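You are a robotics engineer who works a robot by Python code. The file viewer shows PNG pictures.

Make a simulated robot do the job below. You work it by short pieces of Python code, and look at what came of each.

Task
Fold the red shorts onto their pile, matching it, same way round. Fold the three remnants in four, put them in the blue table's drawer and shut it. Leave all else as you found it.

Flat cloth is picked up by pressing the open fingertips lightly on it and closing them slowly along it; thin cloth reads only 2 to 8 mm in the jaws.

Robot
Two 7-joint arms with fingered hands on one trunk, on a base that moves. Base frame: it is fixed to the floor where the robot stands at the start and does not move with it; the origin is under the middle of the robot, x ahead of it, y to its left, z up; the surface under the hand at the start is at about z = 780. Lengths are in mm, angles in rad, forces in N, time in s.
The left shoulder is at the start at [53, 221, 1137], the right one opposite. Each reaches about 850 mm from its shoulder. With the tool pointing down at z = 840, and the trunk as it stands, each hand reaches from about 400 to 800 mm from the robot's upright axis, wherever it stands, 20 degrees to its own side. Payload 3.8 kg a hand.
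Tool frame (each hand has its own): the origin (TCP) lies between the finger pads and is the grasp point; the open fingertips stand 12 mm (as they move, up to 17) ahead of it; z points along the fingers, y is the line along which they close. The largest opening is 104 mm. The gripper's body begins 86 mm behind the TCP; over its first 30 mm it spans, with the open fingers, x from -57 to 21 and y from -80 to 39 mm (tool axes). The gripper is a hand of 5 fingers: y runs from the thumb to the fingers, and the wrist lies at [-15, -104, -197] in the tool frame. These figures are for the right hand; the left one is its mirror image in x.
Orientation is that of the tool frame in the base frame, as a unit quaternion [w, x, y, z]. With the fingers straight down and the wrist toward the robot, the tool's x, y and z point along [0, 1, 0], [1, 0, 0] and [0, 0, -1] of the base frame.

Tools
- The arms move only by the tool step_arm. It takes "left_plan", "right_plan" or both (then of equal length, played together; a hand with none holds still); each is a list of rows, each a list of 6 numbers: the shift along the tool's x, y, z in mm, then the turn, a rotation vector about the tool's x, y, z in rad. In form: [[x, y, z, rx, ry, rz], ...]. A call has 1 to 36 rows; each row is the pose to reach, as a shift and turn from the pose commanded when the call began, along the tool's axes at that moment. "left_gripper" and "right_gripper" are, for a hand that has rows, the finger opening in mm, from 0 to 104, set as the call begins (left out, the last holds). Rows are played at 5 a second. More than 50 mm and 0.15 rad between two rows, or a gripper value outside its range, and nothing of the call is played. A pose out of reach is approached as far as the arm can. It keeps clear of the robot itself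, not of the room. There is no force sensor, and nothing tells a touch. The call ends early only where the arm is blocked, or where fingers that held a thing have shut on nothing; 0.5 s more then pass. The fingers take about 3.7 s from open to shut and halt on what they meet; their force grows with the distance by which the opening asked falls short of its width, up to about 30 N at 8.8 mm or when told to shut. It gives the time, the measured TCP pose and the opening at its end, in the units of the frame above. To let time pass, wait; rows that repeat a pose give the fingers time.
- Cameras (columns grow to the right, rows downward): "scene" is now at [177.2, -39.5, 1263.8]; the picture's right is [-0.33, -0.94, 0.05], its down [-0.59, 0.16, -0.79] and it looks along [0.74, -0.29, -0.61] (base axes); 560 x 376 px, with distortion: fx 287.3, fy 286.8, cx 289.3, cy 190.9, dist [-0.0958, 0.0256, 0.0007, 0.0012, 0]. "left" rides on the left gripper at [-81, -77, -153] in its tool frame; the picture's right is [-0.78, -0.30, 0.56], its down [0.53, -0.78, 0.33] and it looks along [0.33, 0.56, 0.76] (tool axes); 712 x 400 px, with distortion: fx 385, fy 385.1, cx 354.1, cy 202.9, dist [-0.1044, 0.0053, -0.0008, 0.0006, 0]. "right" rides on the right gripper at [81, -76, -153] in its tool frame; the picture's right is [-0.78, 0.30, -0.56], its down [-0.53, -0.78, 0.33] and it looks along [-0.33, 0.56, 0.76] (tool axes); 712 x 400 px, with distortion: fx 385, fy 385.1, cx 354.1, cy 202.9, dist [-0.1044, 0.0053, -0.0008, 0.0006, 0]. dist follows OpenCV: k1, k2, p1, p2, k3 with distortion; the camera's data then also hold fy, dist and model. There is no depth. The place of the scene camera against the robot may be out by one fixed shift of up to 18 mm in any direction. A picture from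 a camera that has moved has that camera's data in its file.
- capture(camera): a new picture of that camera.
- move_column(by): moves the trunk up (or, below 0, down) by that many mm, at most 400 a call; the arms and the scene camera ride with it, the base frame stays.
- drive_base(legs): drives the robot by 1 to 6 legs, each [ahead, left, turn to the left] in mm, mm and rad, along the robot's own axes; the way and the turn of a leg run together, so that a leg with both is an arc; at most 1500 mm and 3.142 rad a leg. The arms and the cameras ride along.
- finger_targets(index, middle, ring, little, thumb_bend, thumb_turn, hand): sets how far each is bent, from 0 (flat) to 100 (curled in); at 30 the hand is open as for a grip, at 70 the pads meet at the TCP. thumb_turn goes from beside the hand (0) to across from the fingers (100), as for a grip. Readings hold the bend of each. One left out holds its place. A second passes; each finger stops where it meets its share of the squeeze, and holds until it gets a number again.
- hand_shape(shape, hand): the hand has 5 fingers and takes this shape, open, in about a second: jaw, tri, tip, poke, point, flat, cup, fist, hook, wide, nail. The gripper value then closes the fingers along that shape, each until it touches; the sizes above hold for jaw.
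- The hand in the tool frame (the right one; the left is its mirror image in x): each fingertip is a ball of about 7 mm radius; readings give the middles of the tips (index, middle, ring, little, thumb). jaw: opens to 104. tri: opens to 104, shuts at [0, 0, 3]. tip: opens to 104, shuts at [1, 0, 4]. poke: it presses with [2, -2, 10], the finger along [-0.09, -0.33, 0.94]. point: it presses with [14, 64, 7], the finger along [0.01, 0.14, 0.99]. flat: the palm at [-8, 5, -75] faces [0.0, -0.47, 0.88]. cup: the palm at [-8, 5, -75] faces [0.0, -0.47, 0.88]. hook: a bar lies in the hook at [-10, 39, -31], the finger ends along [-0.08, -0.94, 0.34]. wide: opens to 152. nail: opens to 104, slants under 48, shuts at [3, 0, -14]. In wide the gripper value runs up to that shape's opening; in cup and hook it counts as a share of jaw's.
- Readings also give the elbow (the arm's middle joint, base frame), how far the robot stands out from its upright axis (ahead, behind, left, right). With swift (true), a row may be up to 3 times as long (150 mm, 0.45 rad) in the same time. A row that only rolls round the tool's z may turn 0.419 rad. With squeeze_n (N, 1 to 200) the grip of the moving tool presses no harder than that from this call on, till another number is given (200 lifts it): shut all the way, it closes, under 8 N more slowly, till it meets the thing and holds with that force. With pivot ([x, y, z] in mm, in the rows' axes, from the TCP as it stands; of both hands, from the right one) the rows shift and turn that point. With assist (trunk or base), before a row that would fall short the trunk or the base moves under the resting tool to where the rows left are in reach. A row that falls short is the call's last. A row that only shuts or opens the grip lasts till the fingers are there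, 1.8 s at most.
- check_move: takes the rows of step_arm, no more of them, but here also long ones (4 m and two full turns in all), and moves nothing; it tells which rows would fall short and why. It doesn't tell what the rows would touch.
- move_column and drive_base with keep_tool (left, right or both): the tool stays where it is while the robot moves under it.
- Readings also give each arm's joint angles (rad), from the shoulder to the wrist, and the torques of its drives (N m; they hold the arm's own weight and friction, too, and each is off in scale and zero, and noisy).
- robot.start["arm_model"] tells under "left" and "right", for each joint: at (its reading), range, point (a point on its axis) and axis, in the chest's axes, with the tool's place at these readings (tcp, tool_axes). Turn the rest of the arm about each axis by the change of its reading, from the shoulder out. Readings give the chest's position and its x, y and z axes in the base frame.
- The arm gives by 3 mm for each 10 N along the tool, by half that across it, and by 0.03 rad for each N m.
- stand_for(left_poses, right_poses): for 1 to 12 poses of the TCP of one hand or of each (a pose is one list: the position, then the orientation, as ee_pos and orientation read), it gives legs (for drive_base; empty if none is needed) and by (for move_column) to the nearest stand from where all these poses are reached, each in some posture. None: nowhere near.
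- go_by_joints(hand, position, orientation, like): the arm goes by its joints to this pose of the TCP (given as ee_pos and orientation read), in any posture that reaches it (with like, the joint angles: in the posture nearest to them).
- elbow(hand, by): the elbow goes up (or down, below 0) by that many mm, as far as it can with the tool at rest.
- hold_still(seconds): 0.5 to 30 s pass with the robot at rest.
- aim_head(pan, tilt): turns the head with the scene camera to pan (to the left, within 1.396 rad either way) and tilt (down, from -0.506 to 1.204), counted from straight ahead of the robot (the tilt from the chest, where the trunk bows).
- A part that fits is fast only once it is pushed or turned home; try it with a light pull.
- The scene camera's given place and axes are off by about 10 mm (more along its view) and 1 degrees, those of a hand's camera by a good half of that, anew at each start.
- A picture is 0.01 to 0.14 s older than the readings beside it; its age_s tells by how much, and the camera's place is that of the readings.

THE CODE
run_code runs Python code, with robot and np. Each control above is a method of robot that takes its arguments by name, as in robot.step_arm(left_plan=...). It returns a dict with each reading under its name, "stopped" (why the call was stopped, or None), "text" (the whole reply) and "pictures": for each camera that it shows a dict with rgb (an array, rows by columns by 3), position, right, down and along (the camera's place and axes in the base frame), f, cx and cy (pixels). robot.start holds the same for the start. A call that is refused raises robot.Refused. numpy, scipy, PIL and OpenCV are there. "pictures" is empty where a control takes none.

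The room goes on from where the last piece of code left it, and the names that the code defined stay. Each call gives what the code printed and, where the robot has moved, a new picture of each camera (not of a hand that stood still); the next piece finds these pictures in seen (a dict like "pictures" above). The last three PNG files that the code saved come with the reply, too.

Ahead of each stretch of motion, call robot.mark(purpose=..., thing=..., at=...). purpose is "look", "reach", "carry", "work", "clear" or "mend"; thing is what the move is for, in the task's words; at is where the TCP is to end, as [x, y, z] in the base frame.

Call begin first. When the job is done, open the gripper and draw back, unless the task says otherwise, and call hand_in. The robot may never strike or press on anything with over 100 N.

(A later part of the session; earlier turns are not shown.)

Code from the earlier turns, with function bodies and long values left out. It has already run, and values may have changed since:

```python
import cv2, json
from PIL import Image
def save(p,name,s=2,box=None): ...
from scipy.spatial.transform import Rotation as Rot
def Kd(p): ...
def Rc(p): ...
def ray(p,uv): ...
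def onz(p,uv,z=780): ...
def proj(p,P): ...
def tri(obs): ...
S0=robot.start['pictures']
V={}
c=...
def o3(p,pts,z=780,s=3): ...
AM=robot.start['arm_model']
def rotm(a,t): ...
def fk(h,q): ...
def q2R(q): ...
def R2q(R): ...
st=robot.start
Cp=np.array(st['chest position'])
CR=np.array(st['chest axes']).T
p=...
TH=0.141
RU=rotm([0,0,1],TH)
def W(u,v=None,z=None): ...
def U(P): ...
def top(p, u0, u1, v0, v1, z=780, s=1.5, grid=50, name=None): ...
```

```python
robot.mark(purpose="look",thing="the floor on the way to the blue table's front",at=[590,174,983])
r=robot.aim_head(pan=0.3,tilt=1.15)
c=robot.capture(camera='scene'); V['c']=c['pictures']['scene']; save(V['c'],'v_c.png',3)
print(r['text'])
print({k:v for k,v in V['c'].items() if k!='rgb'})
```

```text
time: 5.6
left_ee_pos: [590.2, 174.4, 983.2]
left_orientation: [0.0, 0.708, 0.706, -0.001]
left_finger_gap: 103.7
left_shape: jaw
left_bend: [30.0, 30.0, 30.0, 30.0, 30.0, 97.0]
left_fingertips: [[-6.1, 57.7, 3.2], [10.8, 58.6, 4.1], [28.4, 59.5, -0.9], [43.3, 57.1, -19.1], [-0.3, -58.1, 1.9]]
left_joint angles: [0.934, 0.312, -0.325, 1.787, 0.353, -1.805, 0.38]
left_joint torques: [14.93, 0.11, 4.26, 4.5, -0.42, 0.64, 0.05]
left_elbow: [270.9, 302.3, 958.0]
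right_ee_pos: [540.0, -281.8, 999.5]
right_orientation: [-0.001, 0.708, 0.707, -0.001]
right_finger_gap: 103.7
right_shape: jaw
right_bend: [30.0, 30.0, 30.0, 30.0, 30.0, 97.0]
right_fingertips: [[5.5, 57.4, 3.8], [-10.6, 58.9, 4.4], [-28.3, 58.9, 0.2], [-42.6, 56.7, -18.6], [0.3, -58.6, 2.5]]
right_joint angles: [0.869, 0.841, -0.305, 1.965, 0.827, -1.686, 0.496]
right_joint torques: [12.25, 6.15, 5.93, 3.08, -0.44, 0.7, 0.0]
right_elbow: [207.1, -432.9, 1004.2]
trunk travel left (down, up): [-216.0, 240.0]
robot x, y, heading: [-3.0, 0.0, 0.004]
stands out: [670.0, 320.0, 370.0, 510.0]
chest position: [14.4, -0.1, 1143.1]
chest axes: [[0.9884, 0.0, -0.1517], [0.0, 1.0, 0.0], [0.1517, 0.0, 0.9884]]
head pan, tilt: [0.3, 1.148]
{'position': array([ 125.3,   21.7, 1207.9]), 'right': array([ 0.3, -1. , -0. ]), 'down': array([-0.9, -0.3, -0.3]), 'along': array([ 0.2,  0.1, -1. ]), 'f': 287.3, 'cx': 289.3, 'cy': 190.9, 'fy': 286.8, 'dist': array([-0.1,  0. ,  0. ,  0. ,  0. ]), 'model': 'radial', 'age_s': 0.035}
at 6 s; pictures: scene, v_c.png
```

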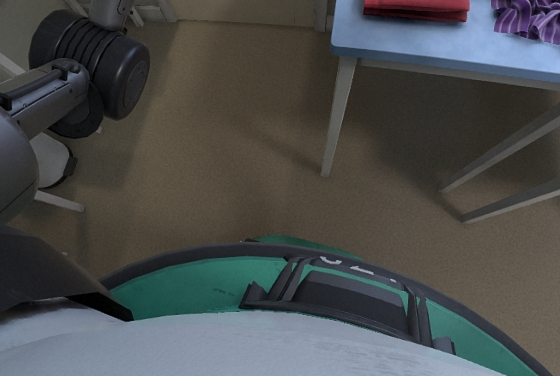

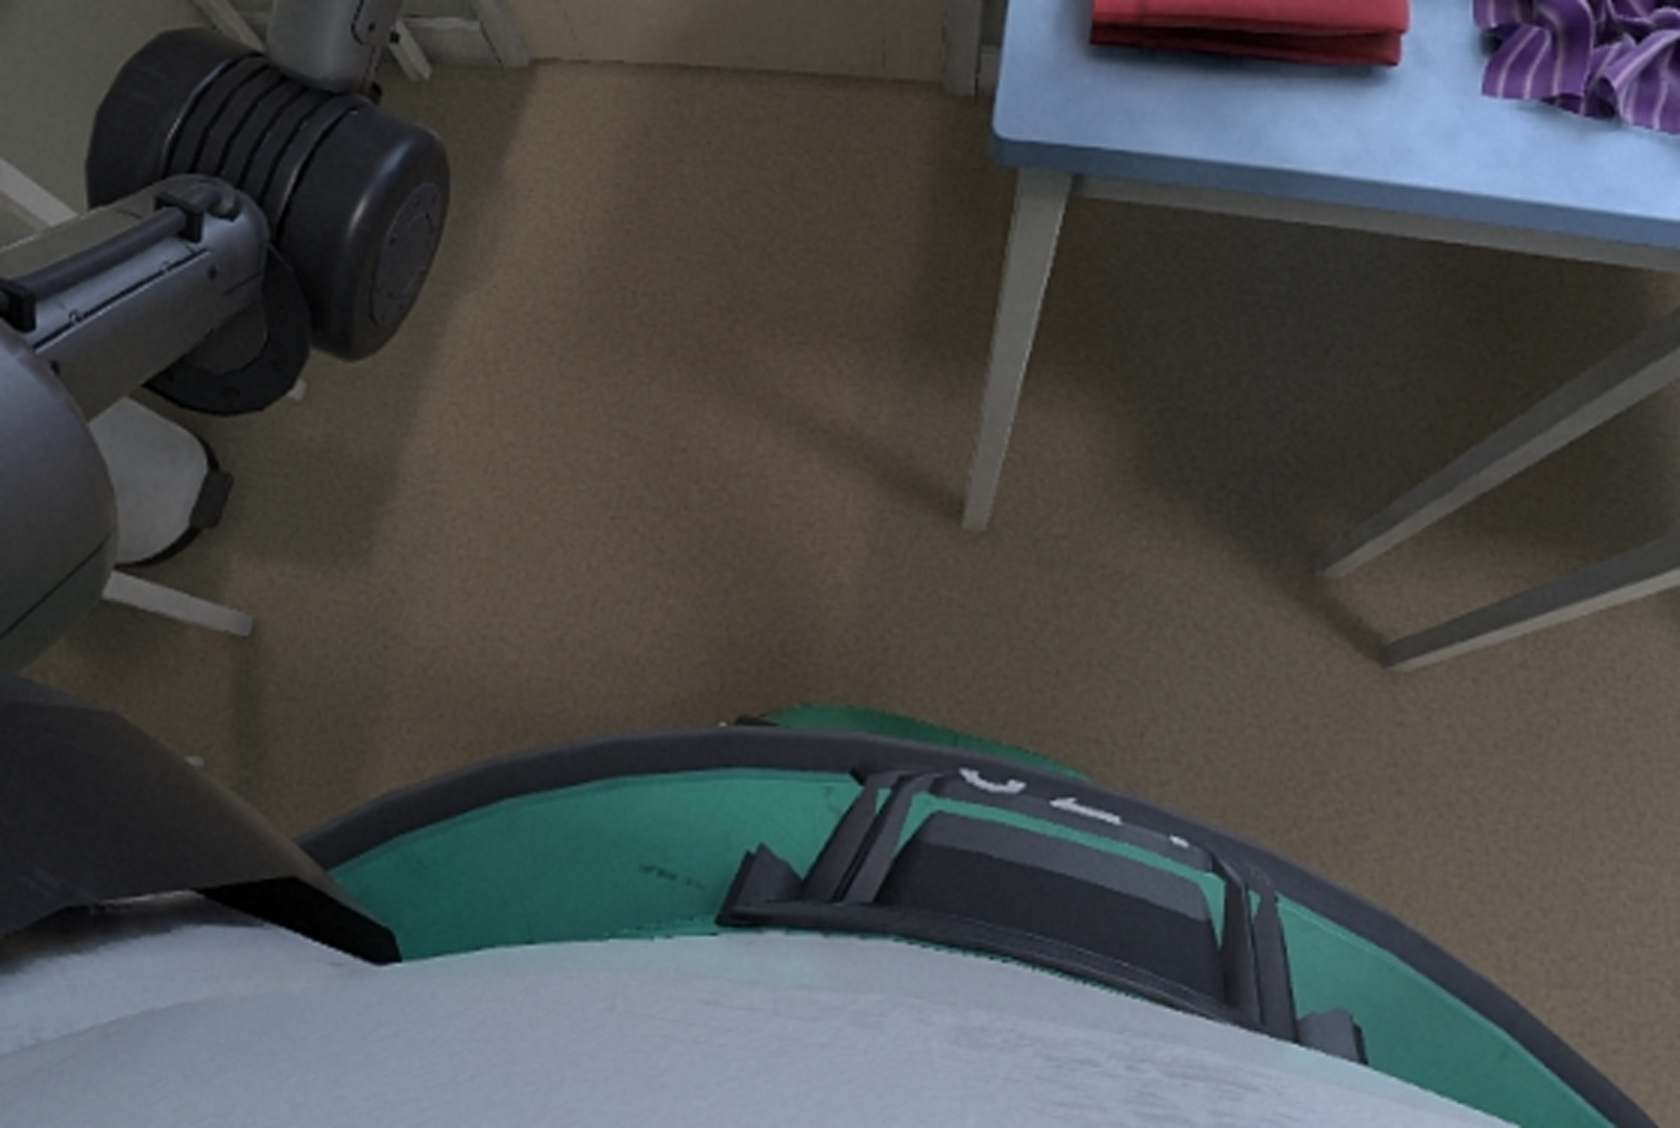

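```python
np.set_printoptions(precision=2,suppress=True,linewidth=160)
p=V['c']
for z in (0,200,400,600,800): print(z,o3(p,[(830,705),(1080,775),(725,725)],z))
print('legs',U(o3(p,[(975,528),(1322,577),(1390,668),(530,65),(945,90),(245,630),(230,490)],0)))
print('corner',U(o3(p,[(992,135)],780)))
R0=np.array([[0,1,0],[1,0,0],[0,0,-1.]])  # columns: tool x,y,z for wrist toward robot, heading 0
def Rtool(yaw,lean=0,pitch=0):
    # room frame. yaw: direction of tool y. lean: about tool y (positive: wrist toward tool -x). pitch: about tool x
    return rotm([0,0,1],yaw)@R0@rotm([0,1,0],lean)@rotm([1,0,0],pitch)
print(Rtool(-np.pi/2,0.5))
def rows_for(p0,R0_,poses):
    return [[*map(float,R0_.T@(p-p0)),*map(float,Rot.from_matrix(R0_.T@R).as_rotvec())] for p,R in poses]
ST=r
def chk(stand,L,Rr,show=True):
    u,v,h=stand; Rz=rotm([0,0,1],-h); o=np.array([u,v,0.])
    kw={}
    for hn,ps in(('left',L),('right',Rr)):
        if ps is None: continue
        ps=[(Rz@(np.array(p,float)-o),Rz@R) for p,R in ps]
        kw[hn+'_plan']=rows_for(np.array(ST[hn+'_ee_pos']),q2R(ST[hn+'_orientation']),ps)
    c=robot.check_move(**kw)
    if show: print(stand,c['text'])
    return c
Y=-np.pi/2
L=[([905,-85,860],Rtool(Y)),([905,-85,793],Rtool(Y)),([1100,-85,950],Rtool(Y)),([1305,-85,800],Rtool(Y))]
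Rr=[([980,-350,860],Rtool(Y)),([980,-350,793],Rtool(Y)),([1100,-350,890],Rtool(Y)),([1230,-350,800],Rtool(Y))]
c=chk((880,340,-1.1),L,Rr); print(c.keys())
c=chk((950,340,-1.4),L,Rr)
```

```text
0 [[ 238.16  170.23    0.  ]
 [ 244.29 -186.66    0.  ]
 [ 168.18  303.65    0.  ]]
200 [[ 219.47  145.63  200.  ]
 [ 224.59 -152.16  200.  ]
 [ 161.08  256.97  200.  ]]
400 [[ 200.78  121.04  400.  ]
 [ 204.88 -117.66  400.  ]
 [ 153.98  210.28  400.  ]]
600 [[182.1   96.45 600.  ]
 [185.18 -83.16 600.  ]
 [146.88 163.6  600.  ]]
800 [[163.41  71.86 800.  ]
 [165.48 -48.66 800.  ]
 [139.78 116.91 800.  ]]
legs [[ 548.71  -33.26    0.  ]
 [ 546.66 -543.28    0.  ]
 [ 425.39 -643.68    0.  ]
 [1360.31  906.94    0.  ]
 [1367.73  116.57    0.  ]
 [ 228.2  1060.94    0.  ]
 [ 448.86 1176.01    0.  ]]
corner [[533.84  10.43 780.  ]]
[[ 0.88  0.    0.48]
 [ 0.   -1.    0.  ]
 [ 0.48  0.   -0.88]]
(880, 340, -1.1) right hand would fall short: row 4 (row 4: the arm is stretched; short by 89.0 mm and 0.0 rad; the last pose is in reach with the trunk moved by -150.0 mm; with assist the robot looks for a place from which the rows are in reach)
left fingertips at the last pose, as now bent (base frame): [[620.0, 154.0, 797.0], [629.0, 169.0, 796.0], [637.0, 184.0, 800.0], [642.0, 198.0, 819.0], [519.0, 213.0, 798.0]]
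right fingertips at the last pose, as now bent (base frame): [[828.0, -22.0, 797.0], [821.0, -38.0, 796.0], [813.0, -53.0, 800.0], [805.0, -65.0, 819.0], [721.0, 26.0, 798.0]]
dict_keys(['stopped', 'text', 'right hand would fall short', 'left fingertips at the last pose, as now bent (base frame)', 'right fingertips at the last pose, as now bent (base frame)', 'pictures'])
(950, 340, -1.4) right hand would fall short: row 4 (row 4: joint 2 at its end (1 is at the shoulder); short by 123.0 mm and 0.0 rad; no clear posture reaches the last pose from here; it does with the base 71.0 mm ahead and 71.0 to the left and the trunk moved by -150.0; with assist the robot looks for a place from which the rows are in reach)
left fingertips at the last pose, as now bent (base frame): [[535.0, 262.0, 797.0], [539.0, 278.0, 796.0], [543.0, 295.0, 800.0], [542.0, 310.0, 819.0], [421.0, 288.0, 798.0]]
right fingertips at the last pose, as now bent (base frame): [[786.0, 154.0, 797.0], [784.0, 138.0, 796.0], [781.0, 121.0, 800.0], [776.0, 106.0, 819.0], [669.0, 169.0, 798.0]]
at 6 s; pictures: scene
```

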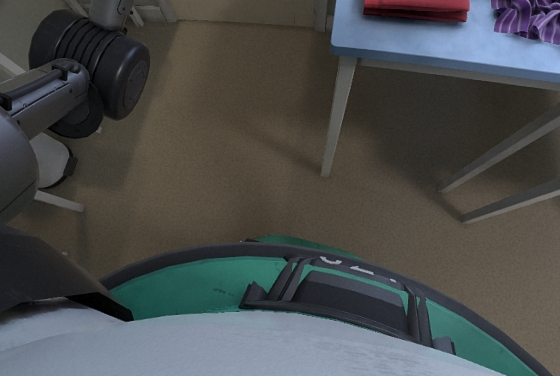

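```python
def short(c):
    return ' | '.join(k.split()[0]+': '+str(v)[:150] for k,v in c.items() if 'fall short' in k) or ('OK' if 'short' not in c['text'] else c['text'][:300])
c=chk((0,0,0),[([600,0,900],Rtool(0))],[([600,-30,900],Rtool(0))])
for stand in [(880,270,-1.1),(920,260,-1.0),(950,260,-1.15),(900,300,-0.9),(960,300,-1.0)]:
  for yl,yr in [(-1.57,-1.57),(-1.57,-0.8),(-0.8,-0.8)]:
    L=[([905,-85,860],Rtool(yl)),([905,-85,793],Rtool(yl)),([1100,-85,950],Rtool(yl)),([1305,-85,800],Rtool(yl))]
    Rr=[([985,-360,860],Rtool(yr)),([985,-360,793],Rtool(yr)),([1100,-360,890],Rtool(yr)),([1225,-360,800],Rtool(yr))]
    print(stand,yl,yr,short(chk(stand,L,Rr,False)))
```

```text
(0, 0, 0) every row is in reach
left fingertips at the last pose, as now bent (base frame): [[658.0, -6.0, 898.0], [659.0, 11.0, 896.0], [660.0, 28.0, 900.0], [657.0, 43.0, 919.0], [541.0, 0.0, 899.0]]
right fingertips at the last pose, as now bent (base frame): [[658.0, -24.0, 897.0], [659.0, -41.0, 896.0], [659.0, -58.0, 900.0], [657.0, -73.0, 919.0], [541.0, -30.0, 898.0]]
(880, 270, -1.1) -1.57 -1.57 right: row 4 (row 4: the arm is stretched; short by 27.0 mm and 0.0 rad; the last pose is in reach with the trunk moved by -150.0 mm; with assist the robot l
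(880, 270, -1.1) -1.57 -0.8 OK
(880, 270, -1.1) -0.8 -0.8 OK
(920, 260, -1.0) -1.57 -1.57 OK
(920, 260, -1.0) -1.57 -0.8 OK
(920, 260, -1.0) -0.8 -0.8 OK
(950, 260, -1.15) -1.57 -1.57 OK
(950, 260, -1.15) -1.57 -0.8 OK
(950, 260, -1.15) -0.8 -0.8 OK
(900, 300, -0.9) -1.57 -1.57 OK
(900, 300, -0.9) -1.57 -0.8 OK
(900, 300, -0.9) -0.8 -0.8 OK
(960, 300, -1.0) -1.57 -1.57 OK
(960, 300, -1.0) -1.57 -0.8 OK
(960, 300, -1.0) -0.8 -0.8 left: row 1, 2 (row 1: joint 2, 6 at its end (1 is at the shoulder); short by 24.0 mm and 0.017 rad; another posture of the arm reaches the last pose; with
at 6 s; pictures: scene
```

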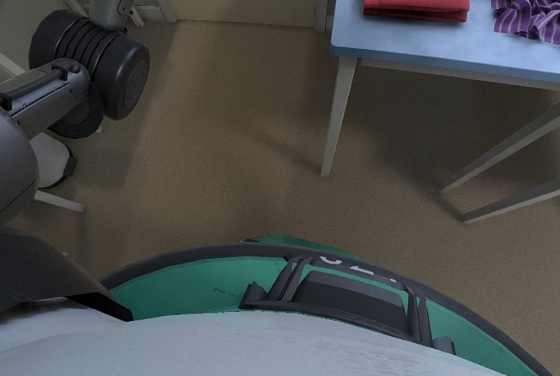

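```python
def ik(h,p,R,q0,it=60,qrest=None):
    m=AM[h];lo=np.array(m['range'])[:,0]+0.03;hi=np.array(m['range'])[:,1]-0.03;q=np.array(q0,float)
    for k in range(it):
        t,Rt,P,A=fk(h,q)
        e=np.r_[(p-t)/300,Rot.from_matrix(R@Rt.T).as_rotvec()]
        if np.linalg.norm(e)<1e-3: break
        J=np.vstack([(np.cross(A,t-P)/300).T,A.T])
        w=np.ones(7)
        for _ in range(2):
            Jw=J*w; dq=w*(Jw.T@np.linalg.solve(Jw@Jw.T+1e-3*np.eye(6),e))
            bad=((q+dq>hi)|(q+dq<lo))
            if not bad.any(): break
            w[bad]=0.05
        s=np.abs(dq).max()
        if s>0.25:dq*=0.25/s
        q=np.clip(q+dq,lo,hi)
    return q,np.linalg.norm(e[:3])*300,np.linalg.norm(e[3:])
def body(h,q,cp,cR):
    t,R,P,A=fk(h,q); t=cR@t+cp;R=cR@R;P=P@cR.T+cp
    s=1 if h=='right' else -1
    T=lambda x,y,z:t+R@np.array([s*x,y,z])
    B=[]
    for a,b,r in[(P[1],P[3],50),(P[3],P[5],38)]:
        for k in np.linspace(0,1,7):B.append([*(a+(b-a)*k),r])
    B+= [[*P[3],72],[*P[5],58],[*T(-15,-60,-150),48],[*T(-17,-15,-100),45],[*T(-17,25,-65),42],[*T(-15,25,-25),32],[*T(0,-45,-60),22],[*T(81,-77,-160),32],[*T(40,-80,-160),20]]
    return np.array(B),P
def clear(B1,B2):
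    return (np.linalg.norm(B1[:,None,:3]-B2[None,:,:3],axis=2)-B1[:,None,3]-B2[None,:,3]).min()
def interp(a,b,n):
    (p0,R0_),(p1,R1)=a,b; w=Rot.from_matrix(R0_.T@R1).as_rotvec()
    return [(np.array(p0)+(np.array(p1)-np.array(p0))*k/n,R0_@Rot.from_rotvec(w*k/n).as_matrix()) for k in range(1,n+1)]
def sim(stand,L,Rr,chest=None,q0=None,n=4,verbose=False):
    u,v,hd=stand;Rz=rotm([0,0,1],hd); c0,cR0=chest or (Cp+[3,0,0],CR)
    cp=np.array([u,v,0])+Rz@c0;cR=Rz@cR0
    q={h:np.array((q0 or ST)[h+'_joint angles']) for h in('left','right')};out=[]
    cur={}
    for h in q:
        t,R,_,_=fk(h,q[h]);cur[h]=(cR@t+cp,cR@R)
    for a,b in zip(L,Rr):
        seg={'left':interp(cur['left'],a,n),'right':interp(cur['right'],b,n)};cur={'left':a,'right':b}
        for k in range(n):
            B={};E={};err=0;PP={}
            for h in q:
                p,R=seg[h][k];q[h],ep,er=ik(h,cR.T@(p-cp),cR.T@R,q[h]);err=max(err,ep)
                B[h],PP[h]=body(h,q[h],cp,cR)
        AB=np.vstack([B['left'],B['right']])
        out.append([err,clear(B['left'],B['right']),1365-(AB[:,0]+AB[:,3]).max()])
        if verbose: print(np.round(out[-1]),np.round(PP['left'][3]),np.round(PP['right'][3]),q['left'],q['right'])
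    return np.array(out)
for stand in [(880,270,-1.1),(920,260,-1.0),(900,300,-0.9),(860,270,-0.8),(900,270,-0.7),(960,300,-1.0)]:
  for yl,yr in [(-1.57,-1.57),(-1.57,-0.8),(-2.2,-0.8),(-0.8,-0.8)]:
    L=[([905,-85,860],Rtool(yl)),([905,-85,793],Rtool(yl)),([1100,-85,950],Rtool(yl)),([1305,-85,800],Rtool(yl))]
    Rr=[([985,-360,860],Rtool(yr)),([985,-360,793],Rtool(yr)),([1100,-360,890],Rtool(yr)),([1225,-360,800],Rtool(yr))]
    o=sim(stand,L,Rr);print(stand,yl,yr,np.round(o[:,0]),np.round(o[:,1]),np.round(o[:,2]))
```

```text
(880, 270, -1.1) -1.57 -1.57 [ 0.  0.  0. 13.] [ 45.  58.  66. 118.] [158. 143.  53. -13.]
(880, 270, -1.1) -1.57 -0.8 [0. 0. 0. 0.] [ 67.  84.  69. 118.] [158. 143.  53. -13.]
(880, 270, -1.1) -2.2 -0.8 [0. 0. 0. 0.] [ 96. 104.  64. 106.] [130. 122.  27. -71.]
(880, 270, -1.1) -0.8 -0.8 [0. 0. 0. 0.] [ 37.  25.  89. 102.] [124. 129. -43. -98.]
(920, 260, -1.0) -1.57 -1.57 [0. 0. 0. 0.] [ 19.  47.  66. 124.] [147. 132.  41. -17.]
(920, 260, -1.0) -1.57 -0.8 [0. 0. 0. 0.] [ 39.  68.  69. 118.] [147. 132.  41. -17.]
(920, 260, -1.0) -2.2 -0.8 [0. 0. 0. 0.] [ 88. 107.  64. 106.] [116. 107.  12. -71.]
(920, 260, -1.0) -0.8 -0.8 [0. 0. 0. 0.] [ 15.  30.  89. 102.] [ 124.  130.  -50. -125.]
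(900, 300, -0.9) -1.57 -1.57 [0. 0. 0. 0.] [ 20.  43.  66. 124.] [169. 160.  67. -13.]
(900, 300, -0.9) -1.57 -0.8 [0. 0. 0. 0.] [ 42.  68.  69. 118.] [169. 160.  67. -13.]
(900, 300, -0.9) -2.2 -0.8 [0. 0. 0. 0.] [ 91. 105.  64. 106.] [141. 138.  43. -71.]
(900, 300, -0.9) -0.8 -0.8 [5. 0. 0. 0.] [ 26.  21.  89. 102.] [147. 157.  -8. -74.]
(860, 270, -0.8) -1.57 -1.57 [0. 0. 0. 0.] [ 39.  68.  66. 124.] [191. 184.  94. -13.]
(860, 270, -0.8) -1.57 -0.8 [0. 0. 0. 0.] [ 57.  91.  69. 118.] [191. 184.  94. -13.]
(860, 270, -0.8) -2.2 -0.8 [0. 0. 0. 0.] [106. 110.  64. 106.] [167. 166.  74. -71.]
(860, 270, -0.8) -0.8 -0.8 [0. 0. 0. 0.] [ 31.  55.  89. 102.] [146. 149.   6. -35.]
(900, 270, -0.7) -1.57 -1.57 [0. 0. 0. 0.] [ 13.  56.  66. 124.] [180. 173.  83. -13.]
(900, 270, -0.7) -1.57 -0.8 [0. 0. 0. 0.] [ 24.  67.  69. 118.] [180. 173.  83. -13.]
(900, 270, -0.7) -2.2 -0.8 [0. 0. 0. 0.] [ 64. 110.  64. 106.] [155. 153.  61. -71.]
(900, 270, -0.7) -0.8 -0.8 [47. 22. 10.  0.] [ 29.  46.  89. 102.] [140. 204. 188. -12.]
(960, 300, -1.0) -1.57 -1.57 [0. 0. 0. 0.] [ -1.  21.  66. 124.] [138. 126.  29. -47.]
(960, 300, -1.0) -1.57 -0.8 [0. 0. 0. 0.] [ 18.  42.  69. 118.] [138. 126.  29. -47.]
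(960, 300, -1.0) -2.2 -0.8 [0. 0. 0. 0.] [ 63.  91.  64. 106.] [105.  98.  -1. -71.]
(960, 300, -1.0) -0.8 -0.8 [47. 44.  0.  0.] [ 28.  27.  89. 102.] [ 102.  125.  -45. -144.]
at 6 s; pictures: none, as the robot has not moved
```

```python
def upd(r):
    global ST
    if 'left_ee_pos' in r: ST=r
    if r.get('stopped'): print('STOPPED:',r['stopped'])
    return r
def pose(h): return U(ST[h+'_ee_pos']), RU.T@q2R(ST[h+'_orientation'])
CMD={}
def sync(hs=('left','right')):
    for h in hs: CMD[h]=pose(h)
def base():
    x,y,hd=ST['robot x, y, heading'];a=U([x,y,0]);return np.array([a[0],a[1],hd-TH])
def nrows(a,b,step=45,ang=0.135):
    return max(1,int(np.ceil(max(np.linalg.norm(np.array(b[0],float)-a[0])/step,np.linalg.norm(Rot.from_matrix(a[1].T@b[1]).as_rotvec())/ang)-1e-6)))
def play(L=None,R=None,gl=None,gr=None,**kw):
    n=max(len(L or []),len(R or []));a=dict(kw)
    for h,ps,g in(('left',L,gl),('right',R,gr)):
        if not ps: continue
        ps=[(np.array(p,float),Rm) for p,Rm in ps];ps=ps+[ps[-1]]*(n-len(ps))
        a[h+'_plan']=rows_for(*CMD[h],ps)
        if g is not None:a[h+'_gripper']=float(g)
    r=upd(robot.step_arm(**a))
    for h,ps in(('left',L),('right',R)):
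        if not ps: continue
        CMD[h]=(np.array(ps[-1][0],float),ps[-1][1])
        p,Rm=pose(h);e=p-CMD[h][0]
        print(h,'at',np.round(p,1),'err',np.round(e,1),'rot %.3f'%np.linalg.norm(Rot.from_matrix(Rm.T@CMD[h][1]).as_rotvec()),'gap',ST[h+'_finger_gap'],'elbow',np.round(U(ST[h+'_elbow'])))
    if r.get('stopped') or 'short' in r['text']: print(r['text'][:600]); sync()
    return r
def path(wl=None,wr=None,step=45,ang=0.135):
    # waypoints (room frame) -> rows, both hands in time with each other
    cl,cr=CMD['left'],CMD['right'];L=[];R=[]
    for i in range(max(len(wl or []),len(wr or []))):
        a=wl[min(i,len(wl)-1)] if wl else cl;b=wr[min(i,len(wr)-1)] if wr else cr
        s=step[i] if hasattr(step,'__len__') else step
        n=max(nrows(cl,a,s,ang),nrows(cr,b,s,ang))
        L+=interp(cl,a,n);R+=interp(cr,b,n);cl=(np.array(a[0],float),a[1]);cr=(np.array(b[0],float),b[1])
    return (L if wl else None),(R if wr else None)
def go(wl=None,wr=None,gl=None,gr=None,step=45,ang=0.135,**kw):
    L,R=path(wl,wr,step,ang);return play(L,R,gl,gr,**kw)
def mark(purpose,thing,at): robot.mark(purpose=purpose,thing=thing,at=[float(x) for x in W(at)])
def rel(p,yaw,stand=None,lean=0,pitch=0):
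    b=base() if stand is None else np.array(stand,float)
    return np.array([b[0],b[1],0])+rotm([0,0,1],b[2])@np.array(p,float),Rtool(b[2]+yaw,lean,pitch)
def legs_to(wps):
    b=base();out=[]
    for w in wps:
        d=rotm([0,0,1],-b[2])[:2,:2]@(np.array(w[:2],float)-b[:2]);t=w[2]-b[2]
        if abs(t)>1e-4:
            Vm=np.array([[np.sin(t),-(1-np.cos(t))],[1-np.cos(t),np.sin(t)]])/t;d=np.linalg.solve(Vm,d)
        out.append([float(d[0]),float(d[1]),float(t)]);b=np.array(w,float)
    return out
def drive(wps,**kw):
    r=upd(robot.drive_base(legs=legs_to(wps),**kw));sync();print('base',base(),'stands out',ST['stands out']);return r
def cap(n='scene'): return robot.capture(camera=n)['pictures'][n]
sync();print(base(),CMD)
mark('reach','the red shorts',[1169,20,910])
go([rel([400,60,910],-0.6)],None,gl=60)
print(ST['left_fingertips'],ST['left_joint angles'],ST['stands out'])
drive([(330,480,-0.2),(740,450,-0.55)])
upd(robot.aim_head(pan=-0.35,tilt=0.55))
V['d']=cap();save(V['d'],'v.png',3)
```

```text
[-2.97  0.42 -0.14] {'left': (array([608.85,  89.73, 983.2 ]), array([[ 0.14,  0.99, -0.  ],
       [ 0.99, -0.14, -0.  ],
       [-0.  , -0.  , -1.  ]])), 'right': (array([ 495.04, -354.89,  999.5 ]), array([[ 0.14,  0.99, -0.  ],
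       [ 0.99, -0.14,  0.  ],
       [-0.  , -0.  , -1.  ]]))}
left at [400.5   5.3 910.5] err [-1.   0.   0.5] rot 0.004 gap 56.3 elbow [206. 291. 883.]
[[-5.7, 36.2, 4.8], [11.0, 35.7, 4.1], [26.7, 37.8, 0.3], [43.4, 40.5, -12.1], [-0.4, -35.1, 3.0]] [0.464, 0.379, -0.469, 2.407, 0.506, -1.775, 0.25] [620.0, 320.0, 380.0, 510.0]
base [755.25 407.41  -0.58] stands out [620.0, 370.0, 380.0, 510.0]
at 15 s; pictures: scene, right, left, v.png
```

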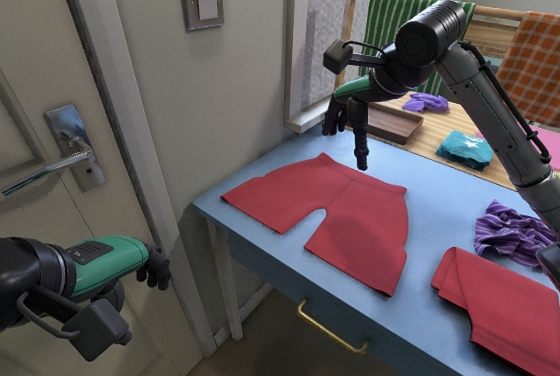

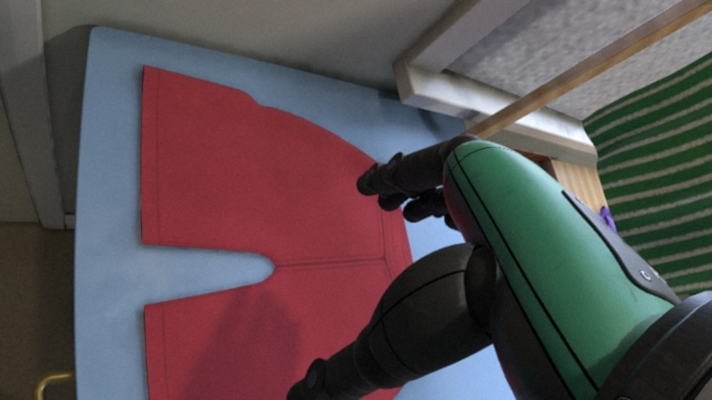

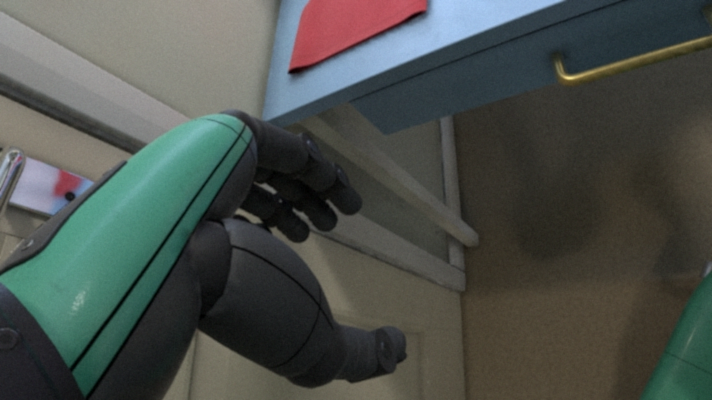

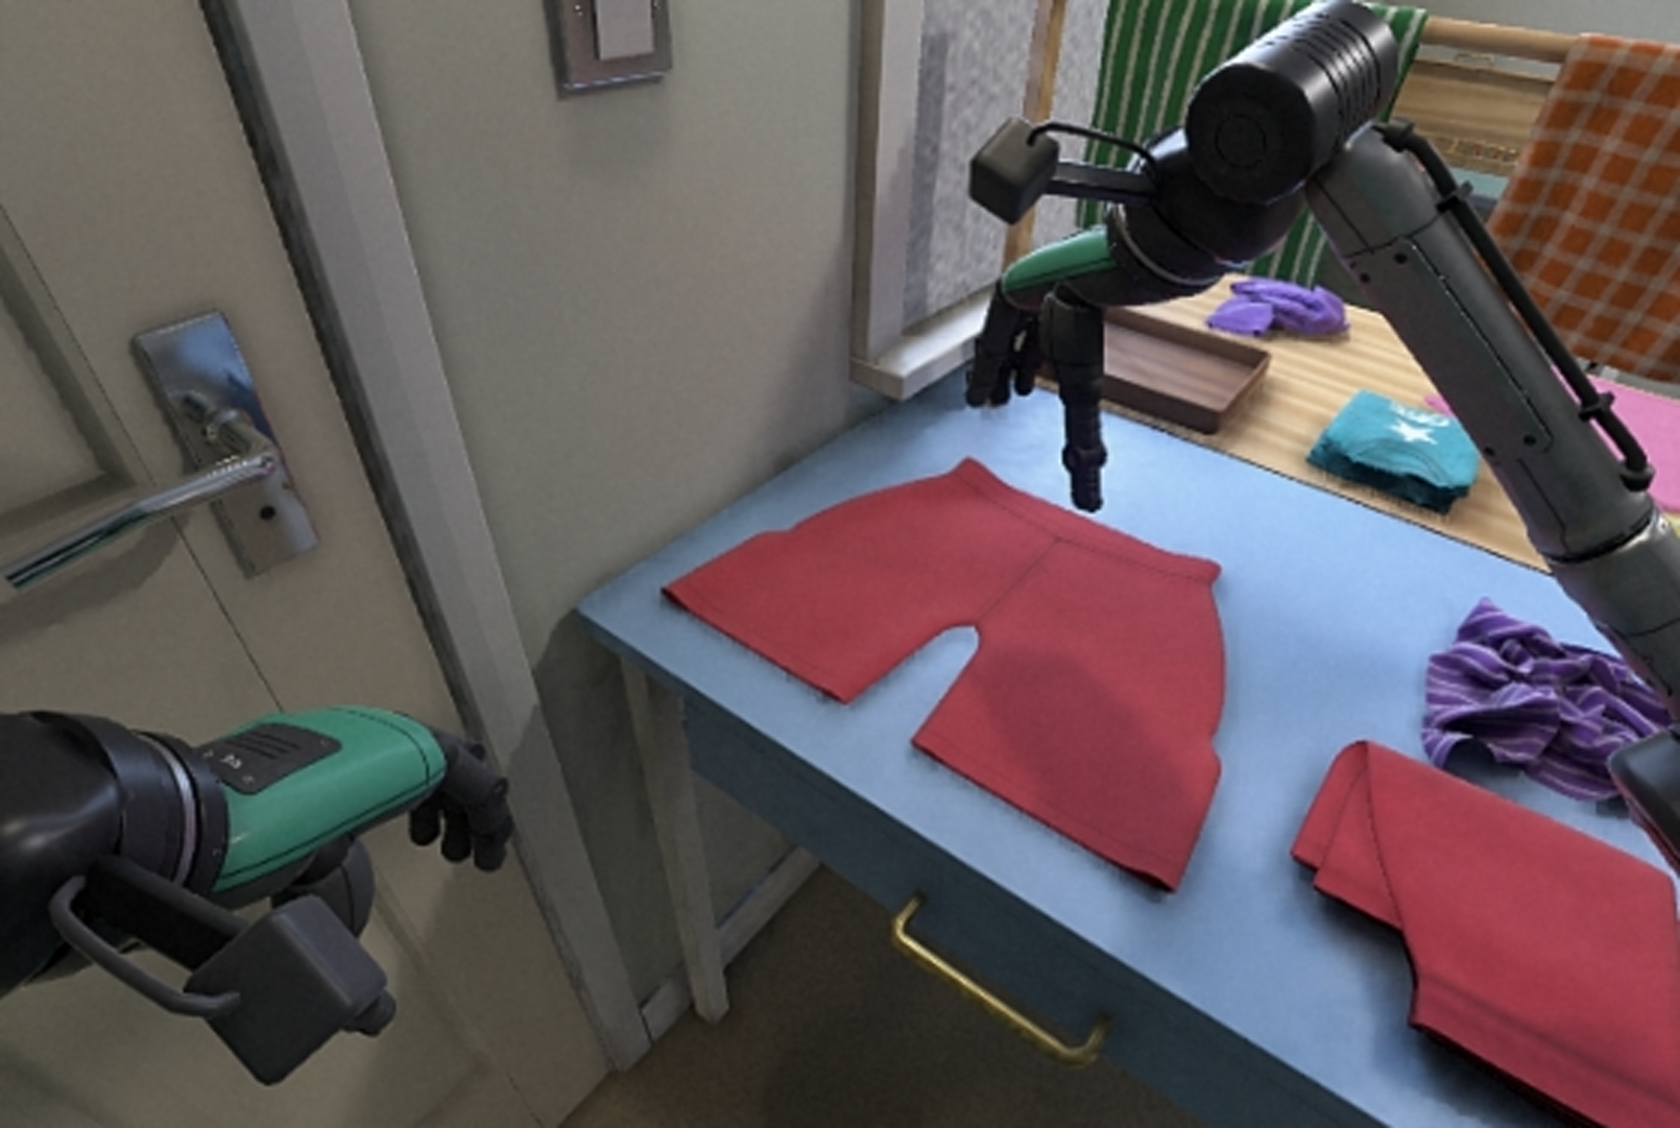

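```python
V['dr']=seen['right'];V['dl']=seen['left']
print(base())
top(V['d'],560,1420,-560,80,z=785,name='t0.png')
top(V['dr'],900,1420,-560,80,z=785,s=2,name='t1.png')
f3=lambda a:(np.array(a,float)+0.5)/3-0.5
for nm,obs in dict(
 hemLL=[(S0['scene'],f3((440,370))),(V['d'],f3((664,589))),(V['dr'],(143,65)),(V['dl'],(290,71))],
 hemLI=[(S0['scene'],f3((452,437))),(V['d'],f3((848,699))),(V['dr'],(142,243)),(V['dl'],(426,9))],
 hemRI=[(S0['scene'],f3((459,461))),(V['d'],f3((914,741))),(V['dr'],(145,305))],
 hemRR=[(S0['scene'],f3((479,554))),(V['d'],f3((1175,889))),(S0['left'],(443,51))],
 crotch=[(S0['scene'],f3((572,428))),(V['d'],f3((974,627))),(V['dr'],(274,267))],
 waistR=[(S0['scene'],f3((778,440))),(V['d'],f3((1221,567))),(S0['right'],(345,30))],
 waistL=[(S0['scene'],f3((701,350))),(V['d'],f3((969,458)))],
 tabC=[(S0['scene'],f3((395,370))),(V['d'],f3((574,607))),(V['dr'],(91,26))],
 pileW=[(S0['scene'],f3((492,637))),(V['d'],f3((1411,1021))),(S0['left'],(511,111))],
 pileH=[(S0['scene'],f3((542,571))),(V['d'],f3((1315,883))),(S0['left'],(507,42))],
 hdlL=[(S0['scene'],f3((393,562))),(V['d'],f3((897,932))),(S0['left'],(374,80)),(V['dl'],(566,77))],
 hdlR=[(S0['scene'],f3((402,642))),(V['d'],f3((1085,1058))),(S0['left'],(416,128))]).items():
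    X,e=tri(obs);print(nm,U(X),e)
```

```text
[755.35 407.39  -0.58]
hemLL [1305.27  -57.58  794.47] [6.1, 4.5, 2.4, 3.4]
hemLI [1118.92  -55.77  792.22] [6.9, 6.9, 4.0, 2.6]
hemRI [1065.79  -56.9   787.87] [5.6, 7.2, 4.5]
hemRR [870.23 -57.59 796.66] [7.5, 5.3, 2.3]
crotch [1091.79 -181.89  787.88] [4.6, 7.8, 5.0]
waistR [ 953.6  -382.61  794.33] [2.6, 9.5, 9.2]
waistL [1216.28 -379.67  802.19] [5.7, 5.7]
tabC [1359.15   -4.07  779.47] [4.8, 4.9, 1.1]
pileW [734.46 -52.24 809.22] [6.9, 4.5, 2.4]
pileH [ 802.31 -103.45  810.52] [6.6, 5.2, 1.5]
hdlL [1007.52   28.29  718.32] [8.2, 3.1, 5.2, 0.1]
hdlR [870.05  27.86 721.29] [8.6, 3.8, 4.8]
at 15 s; pictures: t0.png, t1.png
```

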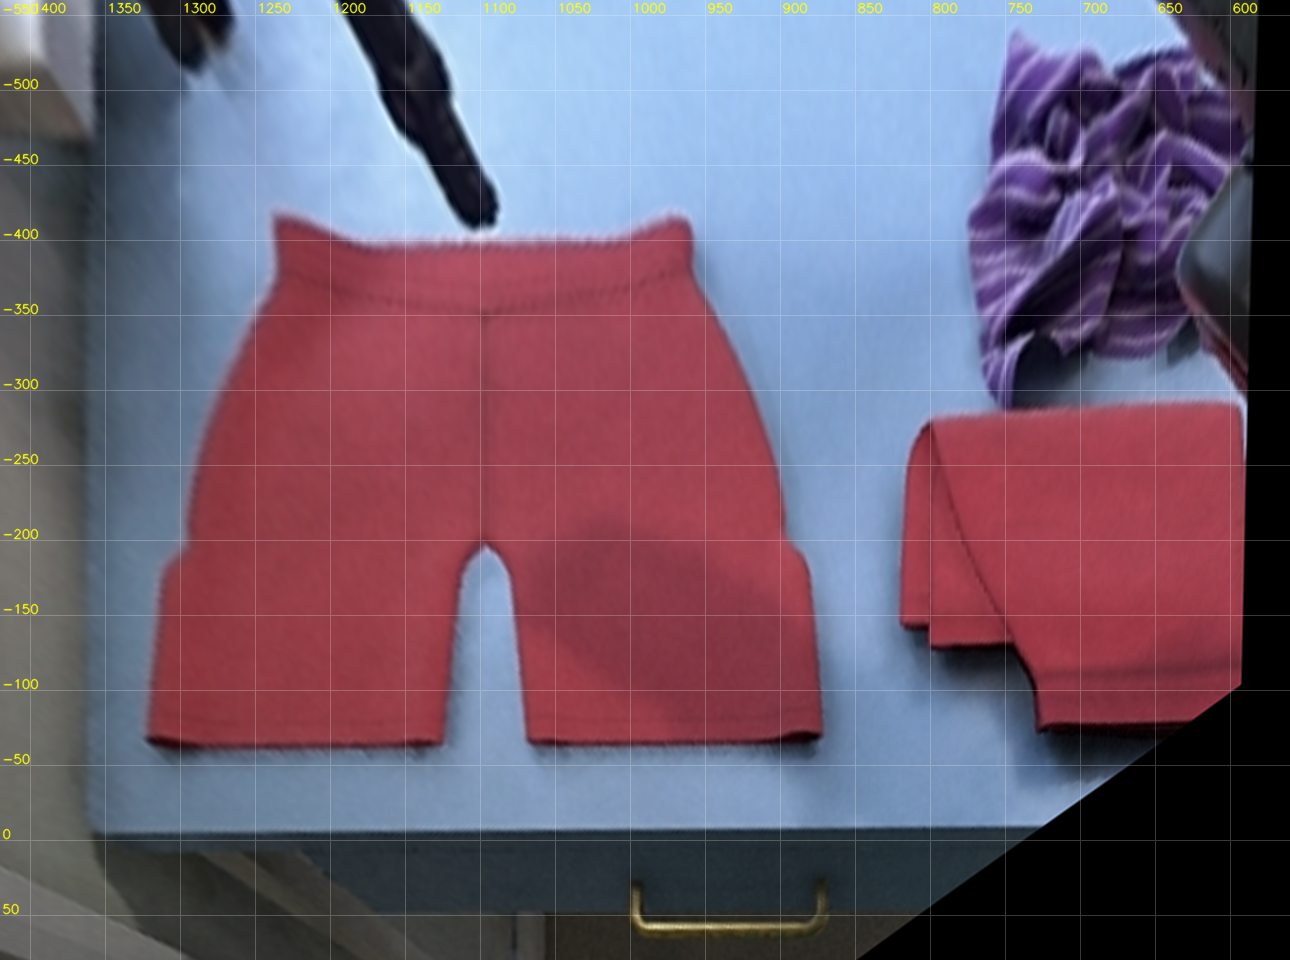

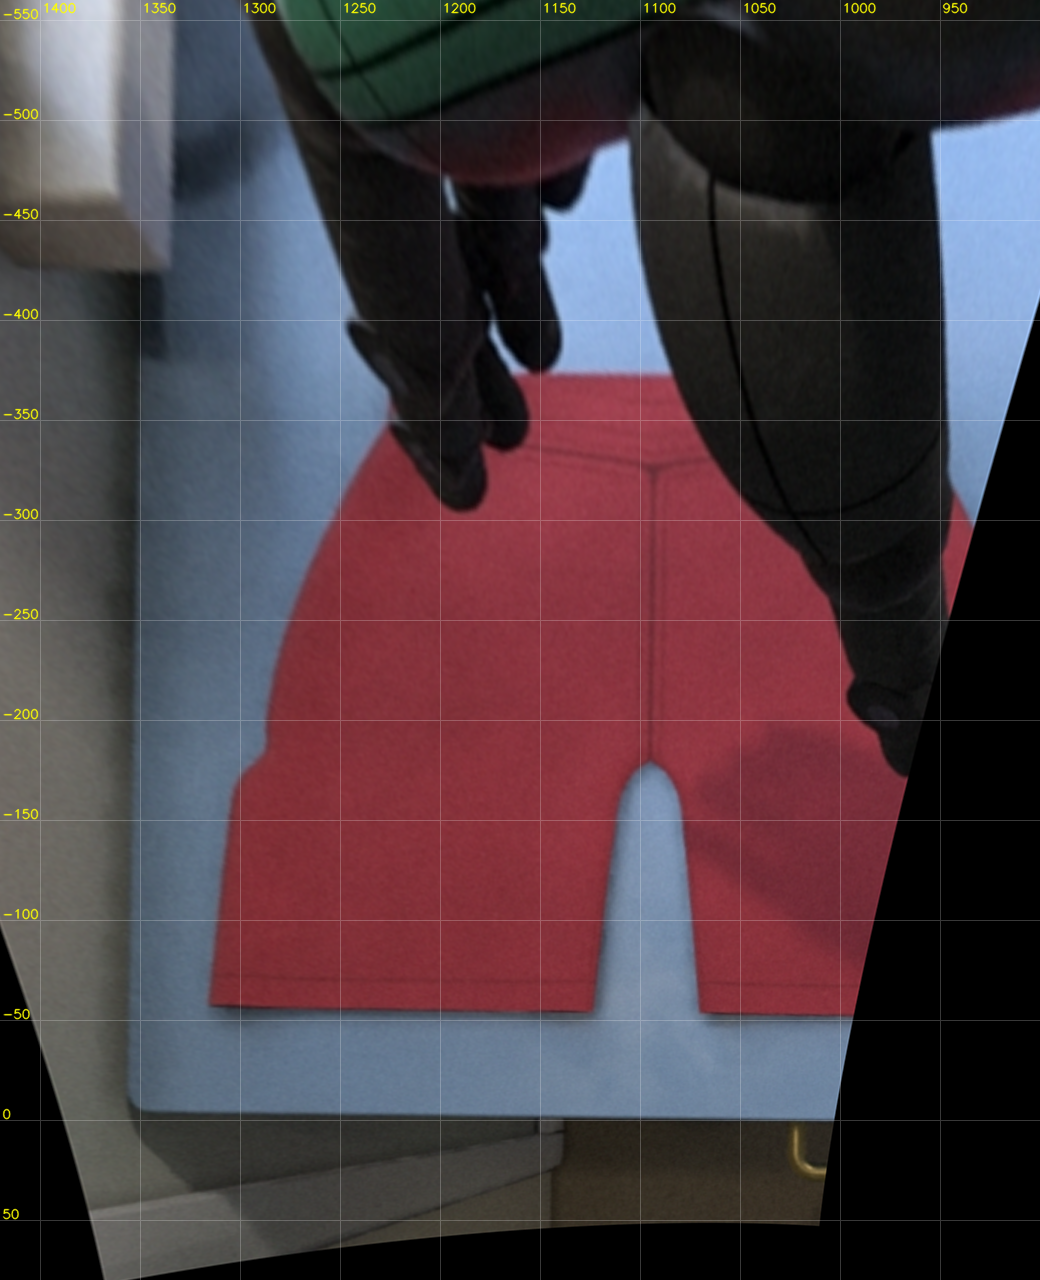

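```python
def tips(h,st=None):
    st=st or ST
    return np.array(st[h+'_ee_pos'])+np.array(st[h+'_fingertips'])@q2R(st[h+'_orientation']).T
def crop(p,c,half,s,pts=None,rad=None):
    x0=int(c[0]-half[0]);y0=int(c[1]-half[1])
    M=np.array([[s,0,(-x0+0.5)*s-0.5],[0,s,(-y0+0.5)*s-0.5]],float)
    im=cv2.warpAffine(np.ascontiguousarray(p['rgb']),M,(2*half[0]*s,2*half[1]*s),flags=cv2.INTER_CUBIC)
    im=(255*(im/255.)**0.65).astype(np.uint8)
    if pts is not None:
        for P in pts:
            uv=proj(p,P)[0];d=np.linalg.norm(P-p['position']);q=M@[uv[0],uv[1],1]
            cv2.circle(im,(int(q[0]),int(q[1])),int((rad or 7)*p['f']/d*s),(255,255,0),1,cv2.LINE_AA);cv2.circle(im,(int(q[0]),int(q[1])),2,(255,0,0),-1)
    for x in range(int(np.ceil(x0/10)*10),x0+2*half[0],10):
        X=int(M[0]@[x,0,1]);cv2.line(im,(X,0),(X,8),(0,255,255),1)
        if x%20==0:cv2.putText(im,str(x),(X-12,22),0,0.4,(0,255,255),1)
    for y in range(int(np.ceil(y0/10)*10),y0+2*half[1],10):
        Yy=int(M[1]@[0,y,1]);cv2.line(im,(0,Yy),(8,Yy),(0,255,255),1)
        if y%20==0:cv2.putText(im,str(y),(10,Yy+4),0,0.4,(0,255,255),1)
    return im
a=np.hstack([crop(V['dr'],(350,285),(90,115),4,tips('right')),crop(V['dl'],(350,285),(90,115),4,tips('left'))])
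Image.fromarray(a).save('a.png')
a=np.hstack([crop(V['d'],(345,140),(40,45),8,tips('right')),crop(V['d'],(145,275),(40,45),8,tips('left'))])
b=np.hstack([crop(S0['scene'],(350,155),(40,45),8,tips('right',robot.start)),crop(S0['scene'],(50,200),(40,45),8,tips('left',robot.start))])
Image.fromarray(np.vstack([a,b])).save('b.png')
print(proj(V['dr'],tips('right')),proj(V['dl'],tips('left')),proj(V['d'],tips('right')),proj(V['d'],tips('left')),proj(S0['scene'],tips('right',robot.start)),proj(S0['scene'],tips('left',robot.start)),sep='\n')
```

```text
[[374.09 182.68]
 [395.03 196.35]
 [421.56 210.01]
 [461.39 215.74]
 [310.42 398.45]]
[[346.46 210.75]
 [322.32 225.44]
 [297.73 237.45]
 [260.48 242.52]
 [382.38 349.3 ]]
[[323.47 138.13]
 [330.72 137.03]
 [339.28 134.01]
 [348.05 124.88]
 [357.23 171.85]]
[[161.22 287.8 ]
 [150.77 283.94]
 [140.68 279.19]
 [129.02 269.22]
 [122.55 337.71]]
[[327.75 151.15]
 [334.96 150.05]
 [343.48 147.08]
 [352.24 138.1 ]
 [361.55 185.38]]
[[ 74.37 178.94]
 [ 64.01 180.65]
 [ 51.59 179.58]
 [ 36.23 172.71]
 [ 49.9  225.58]]
at 15 s; pictures: a.png, b.png
```

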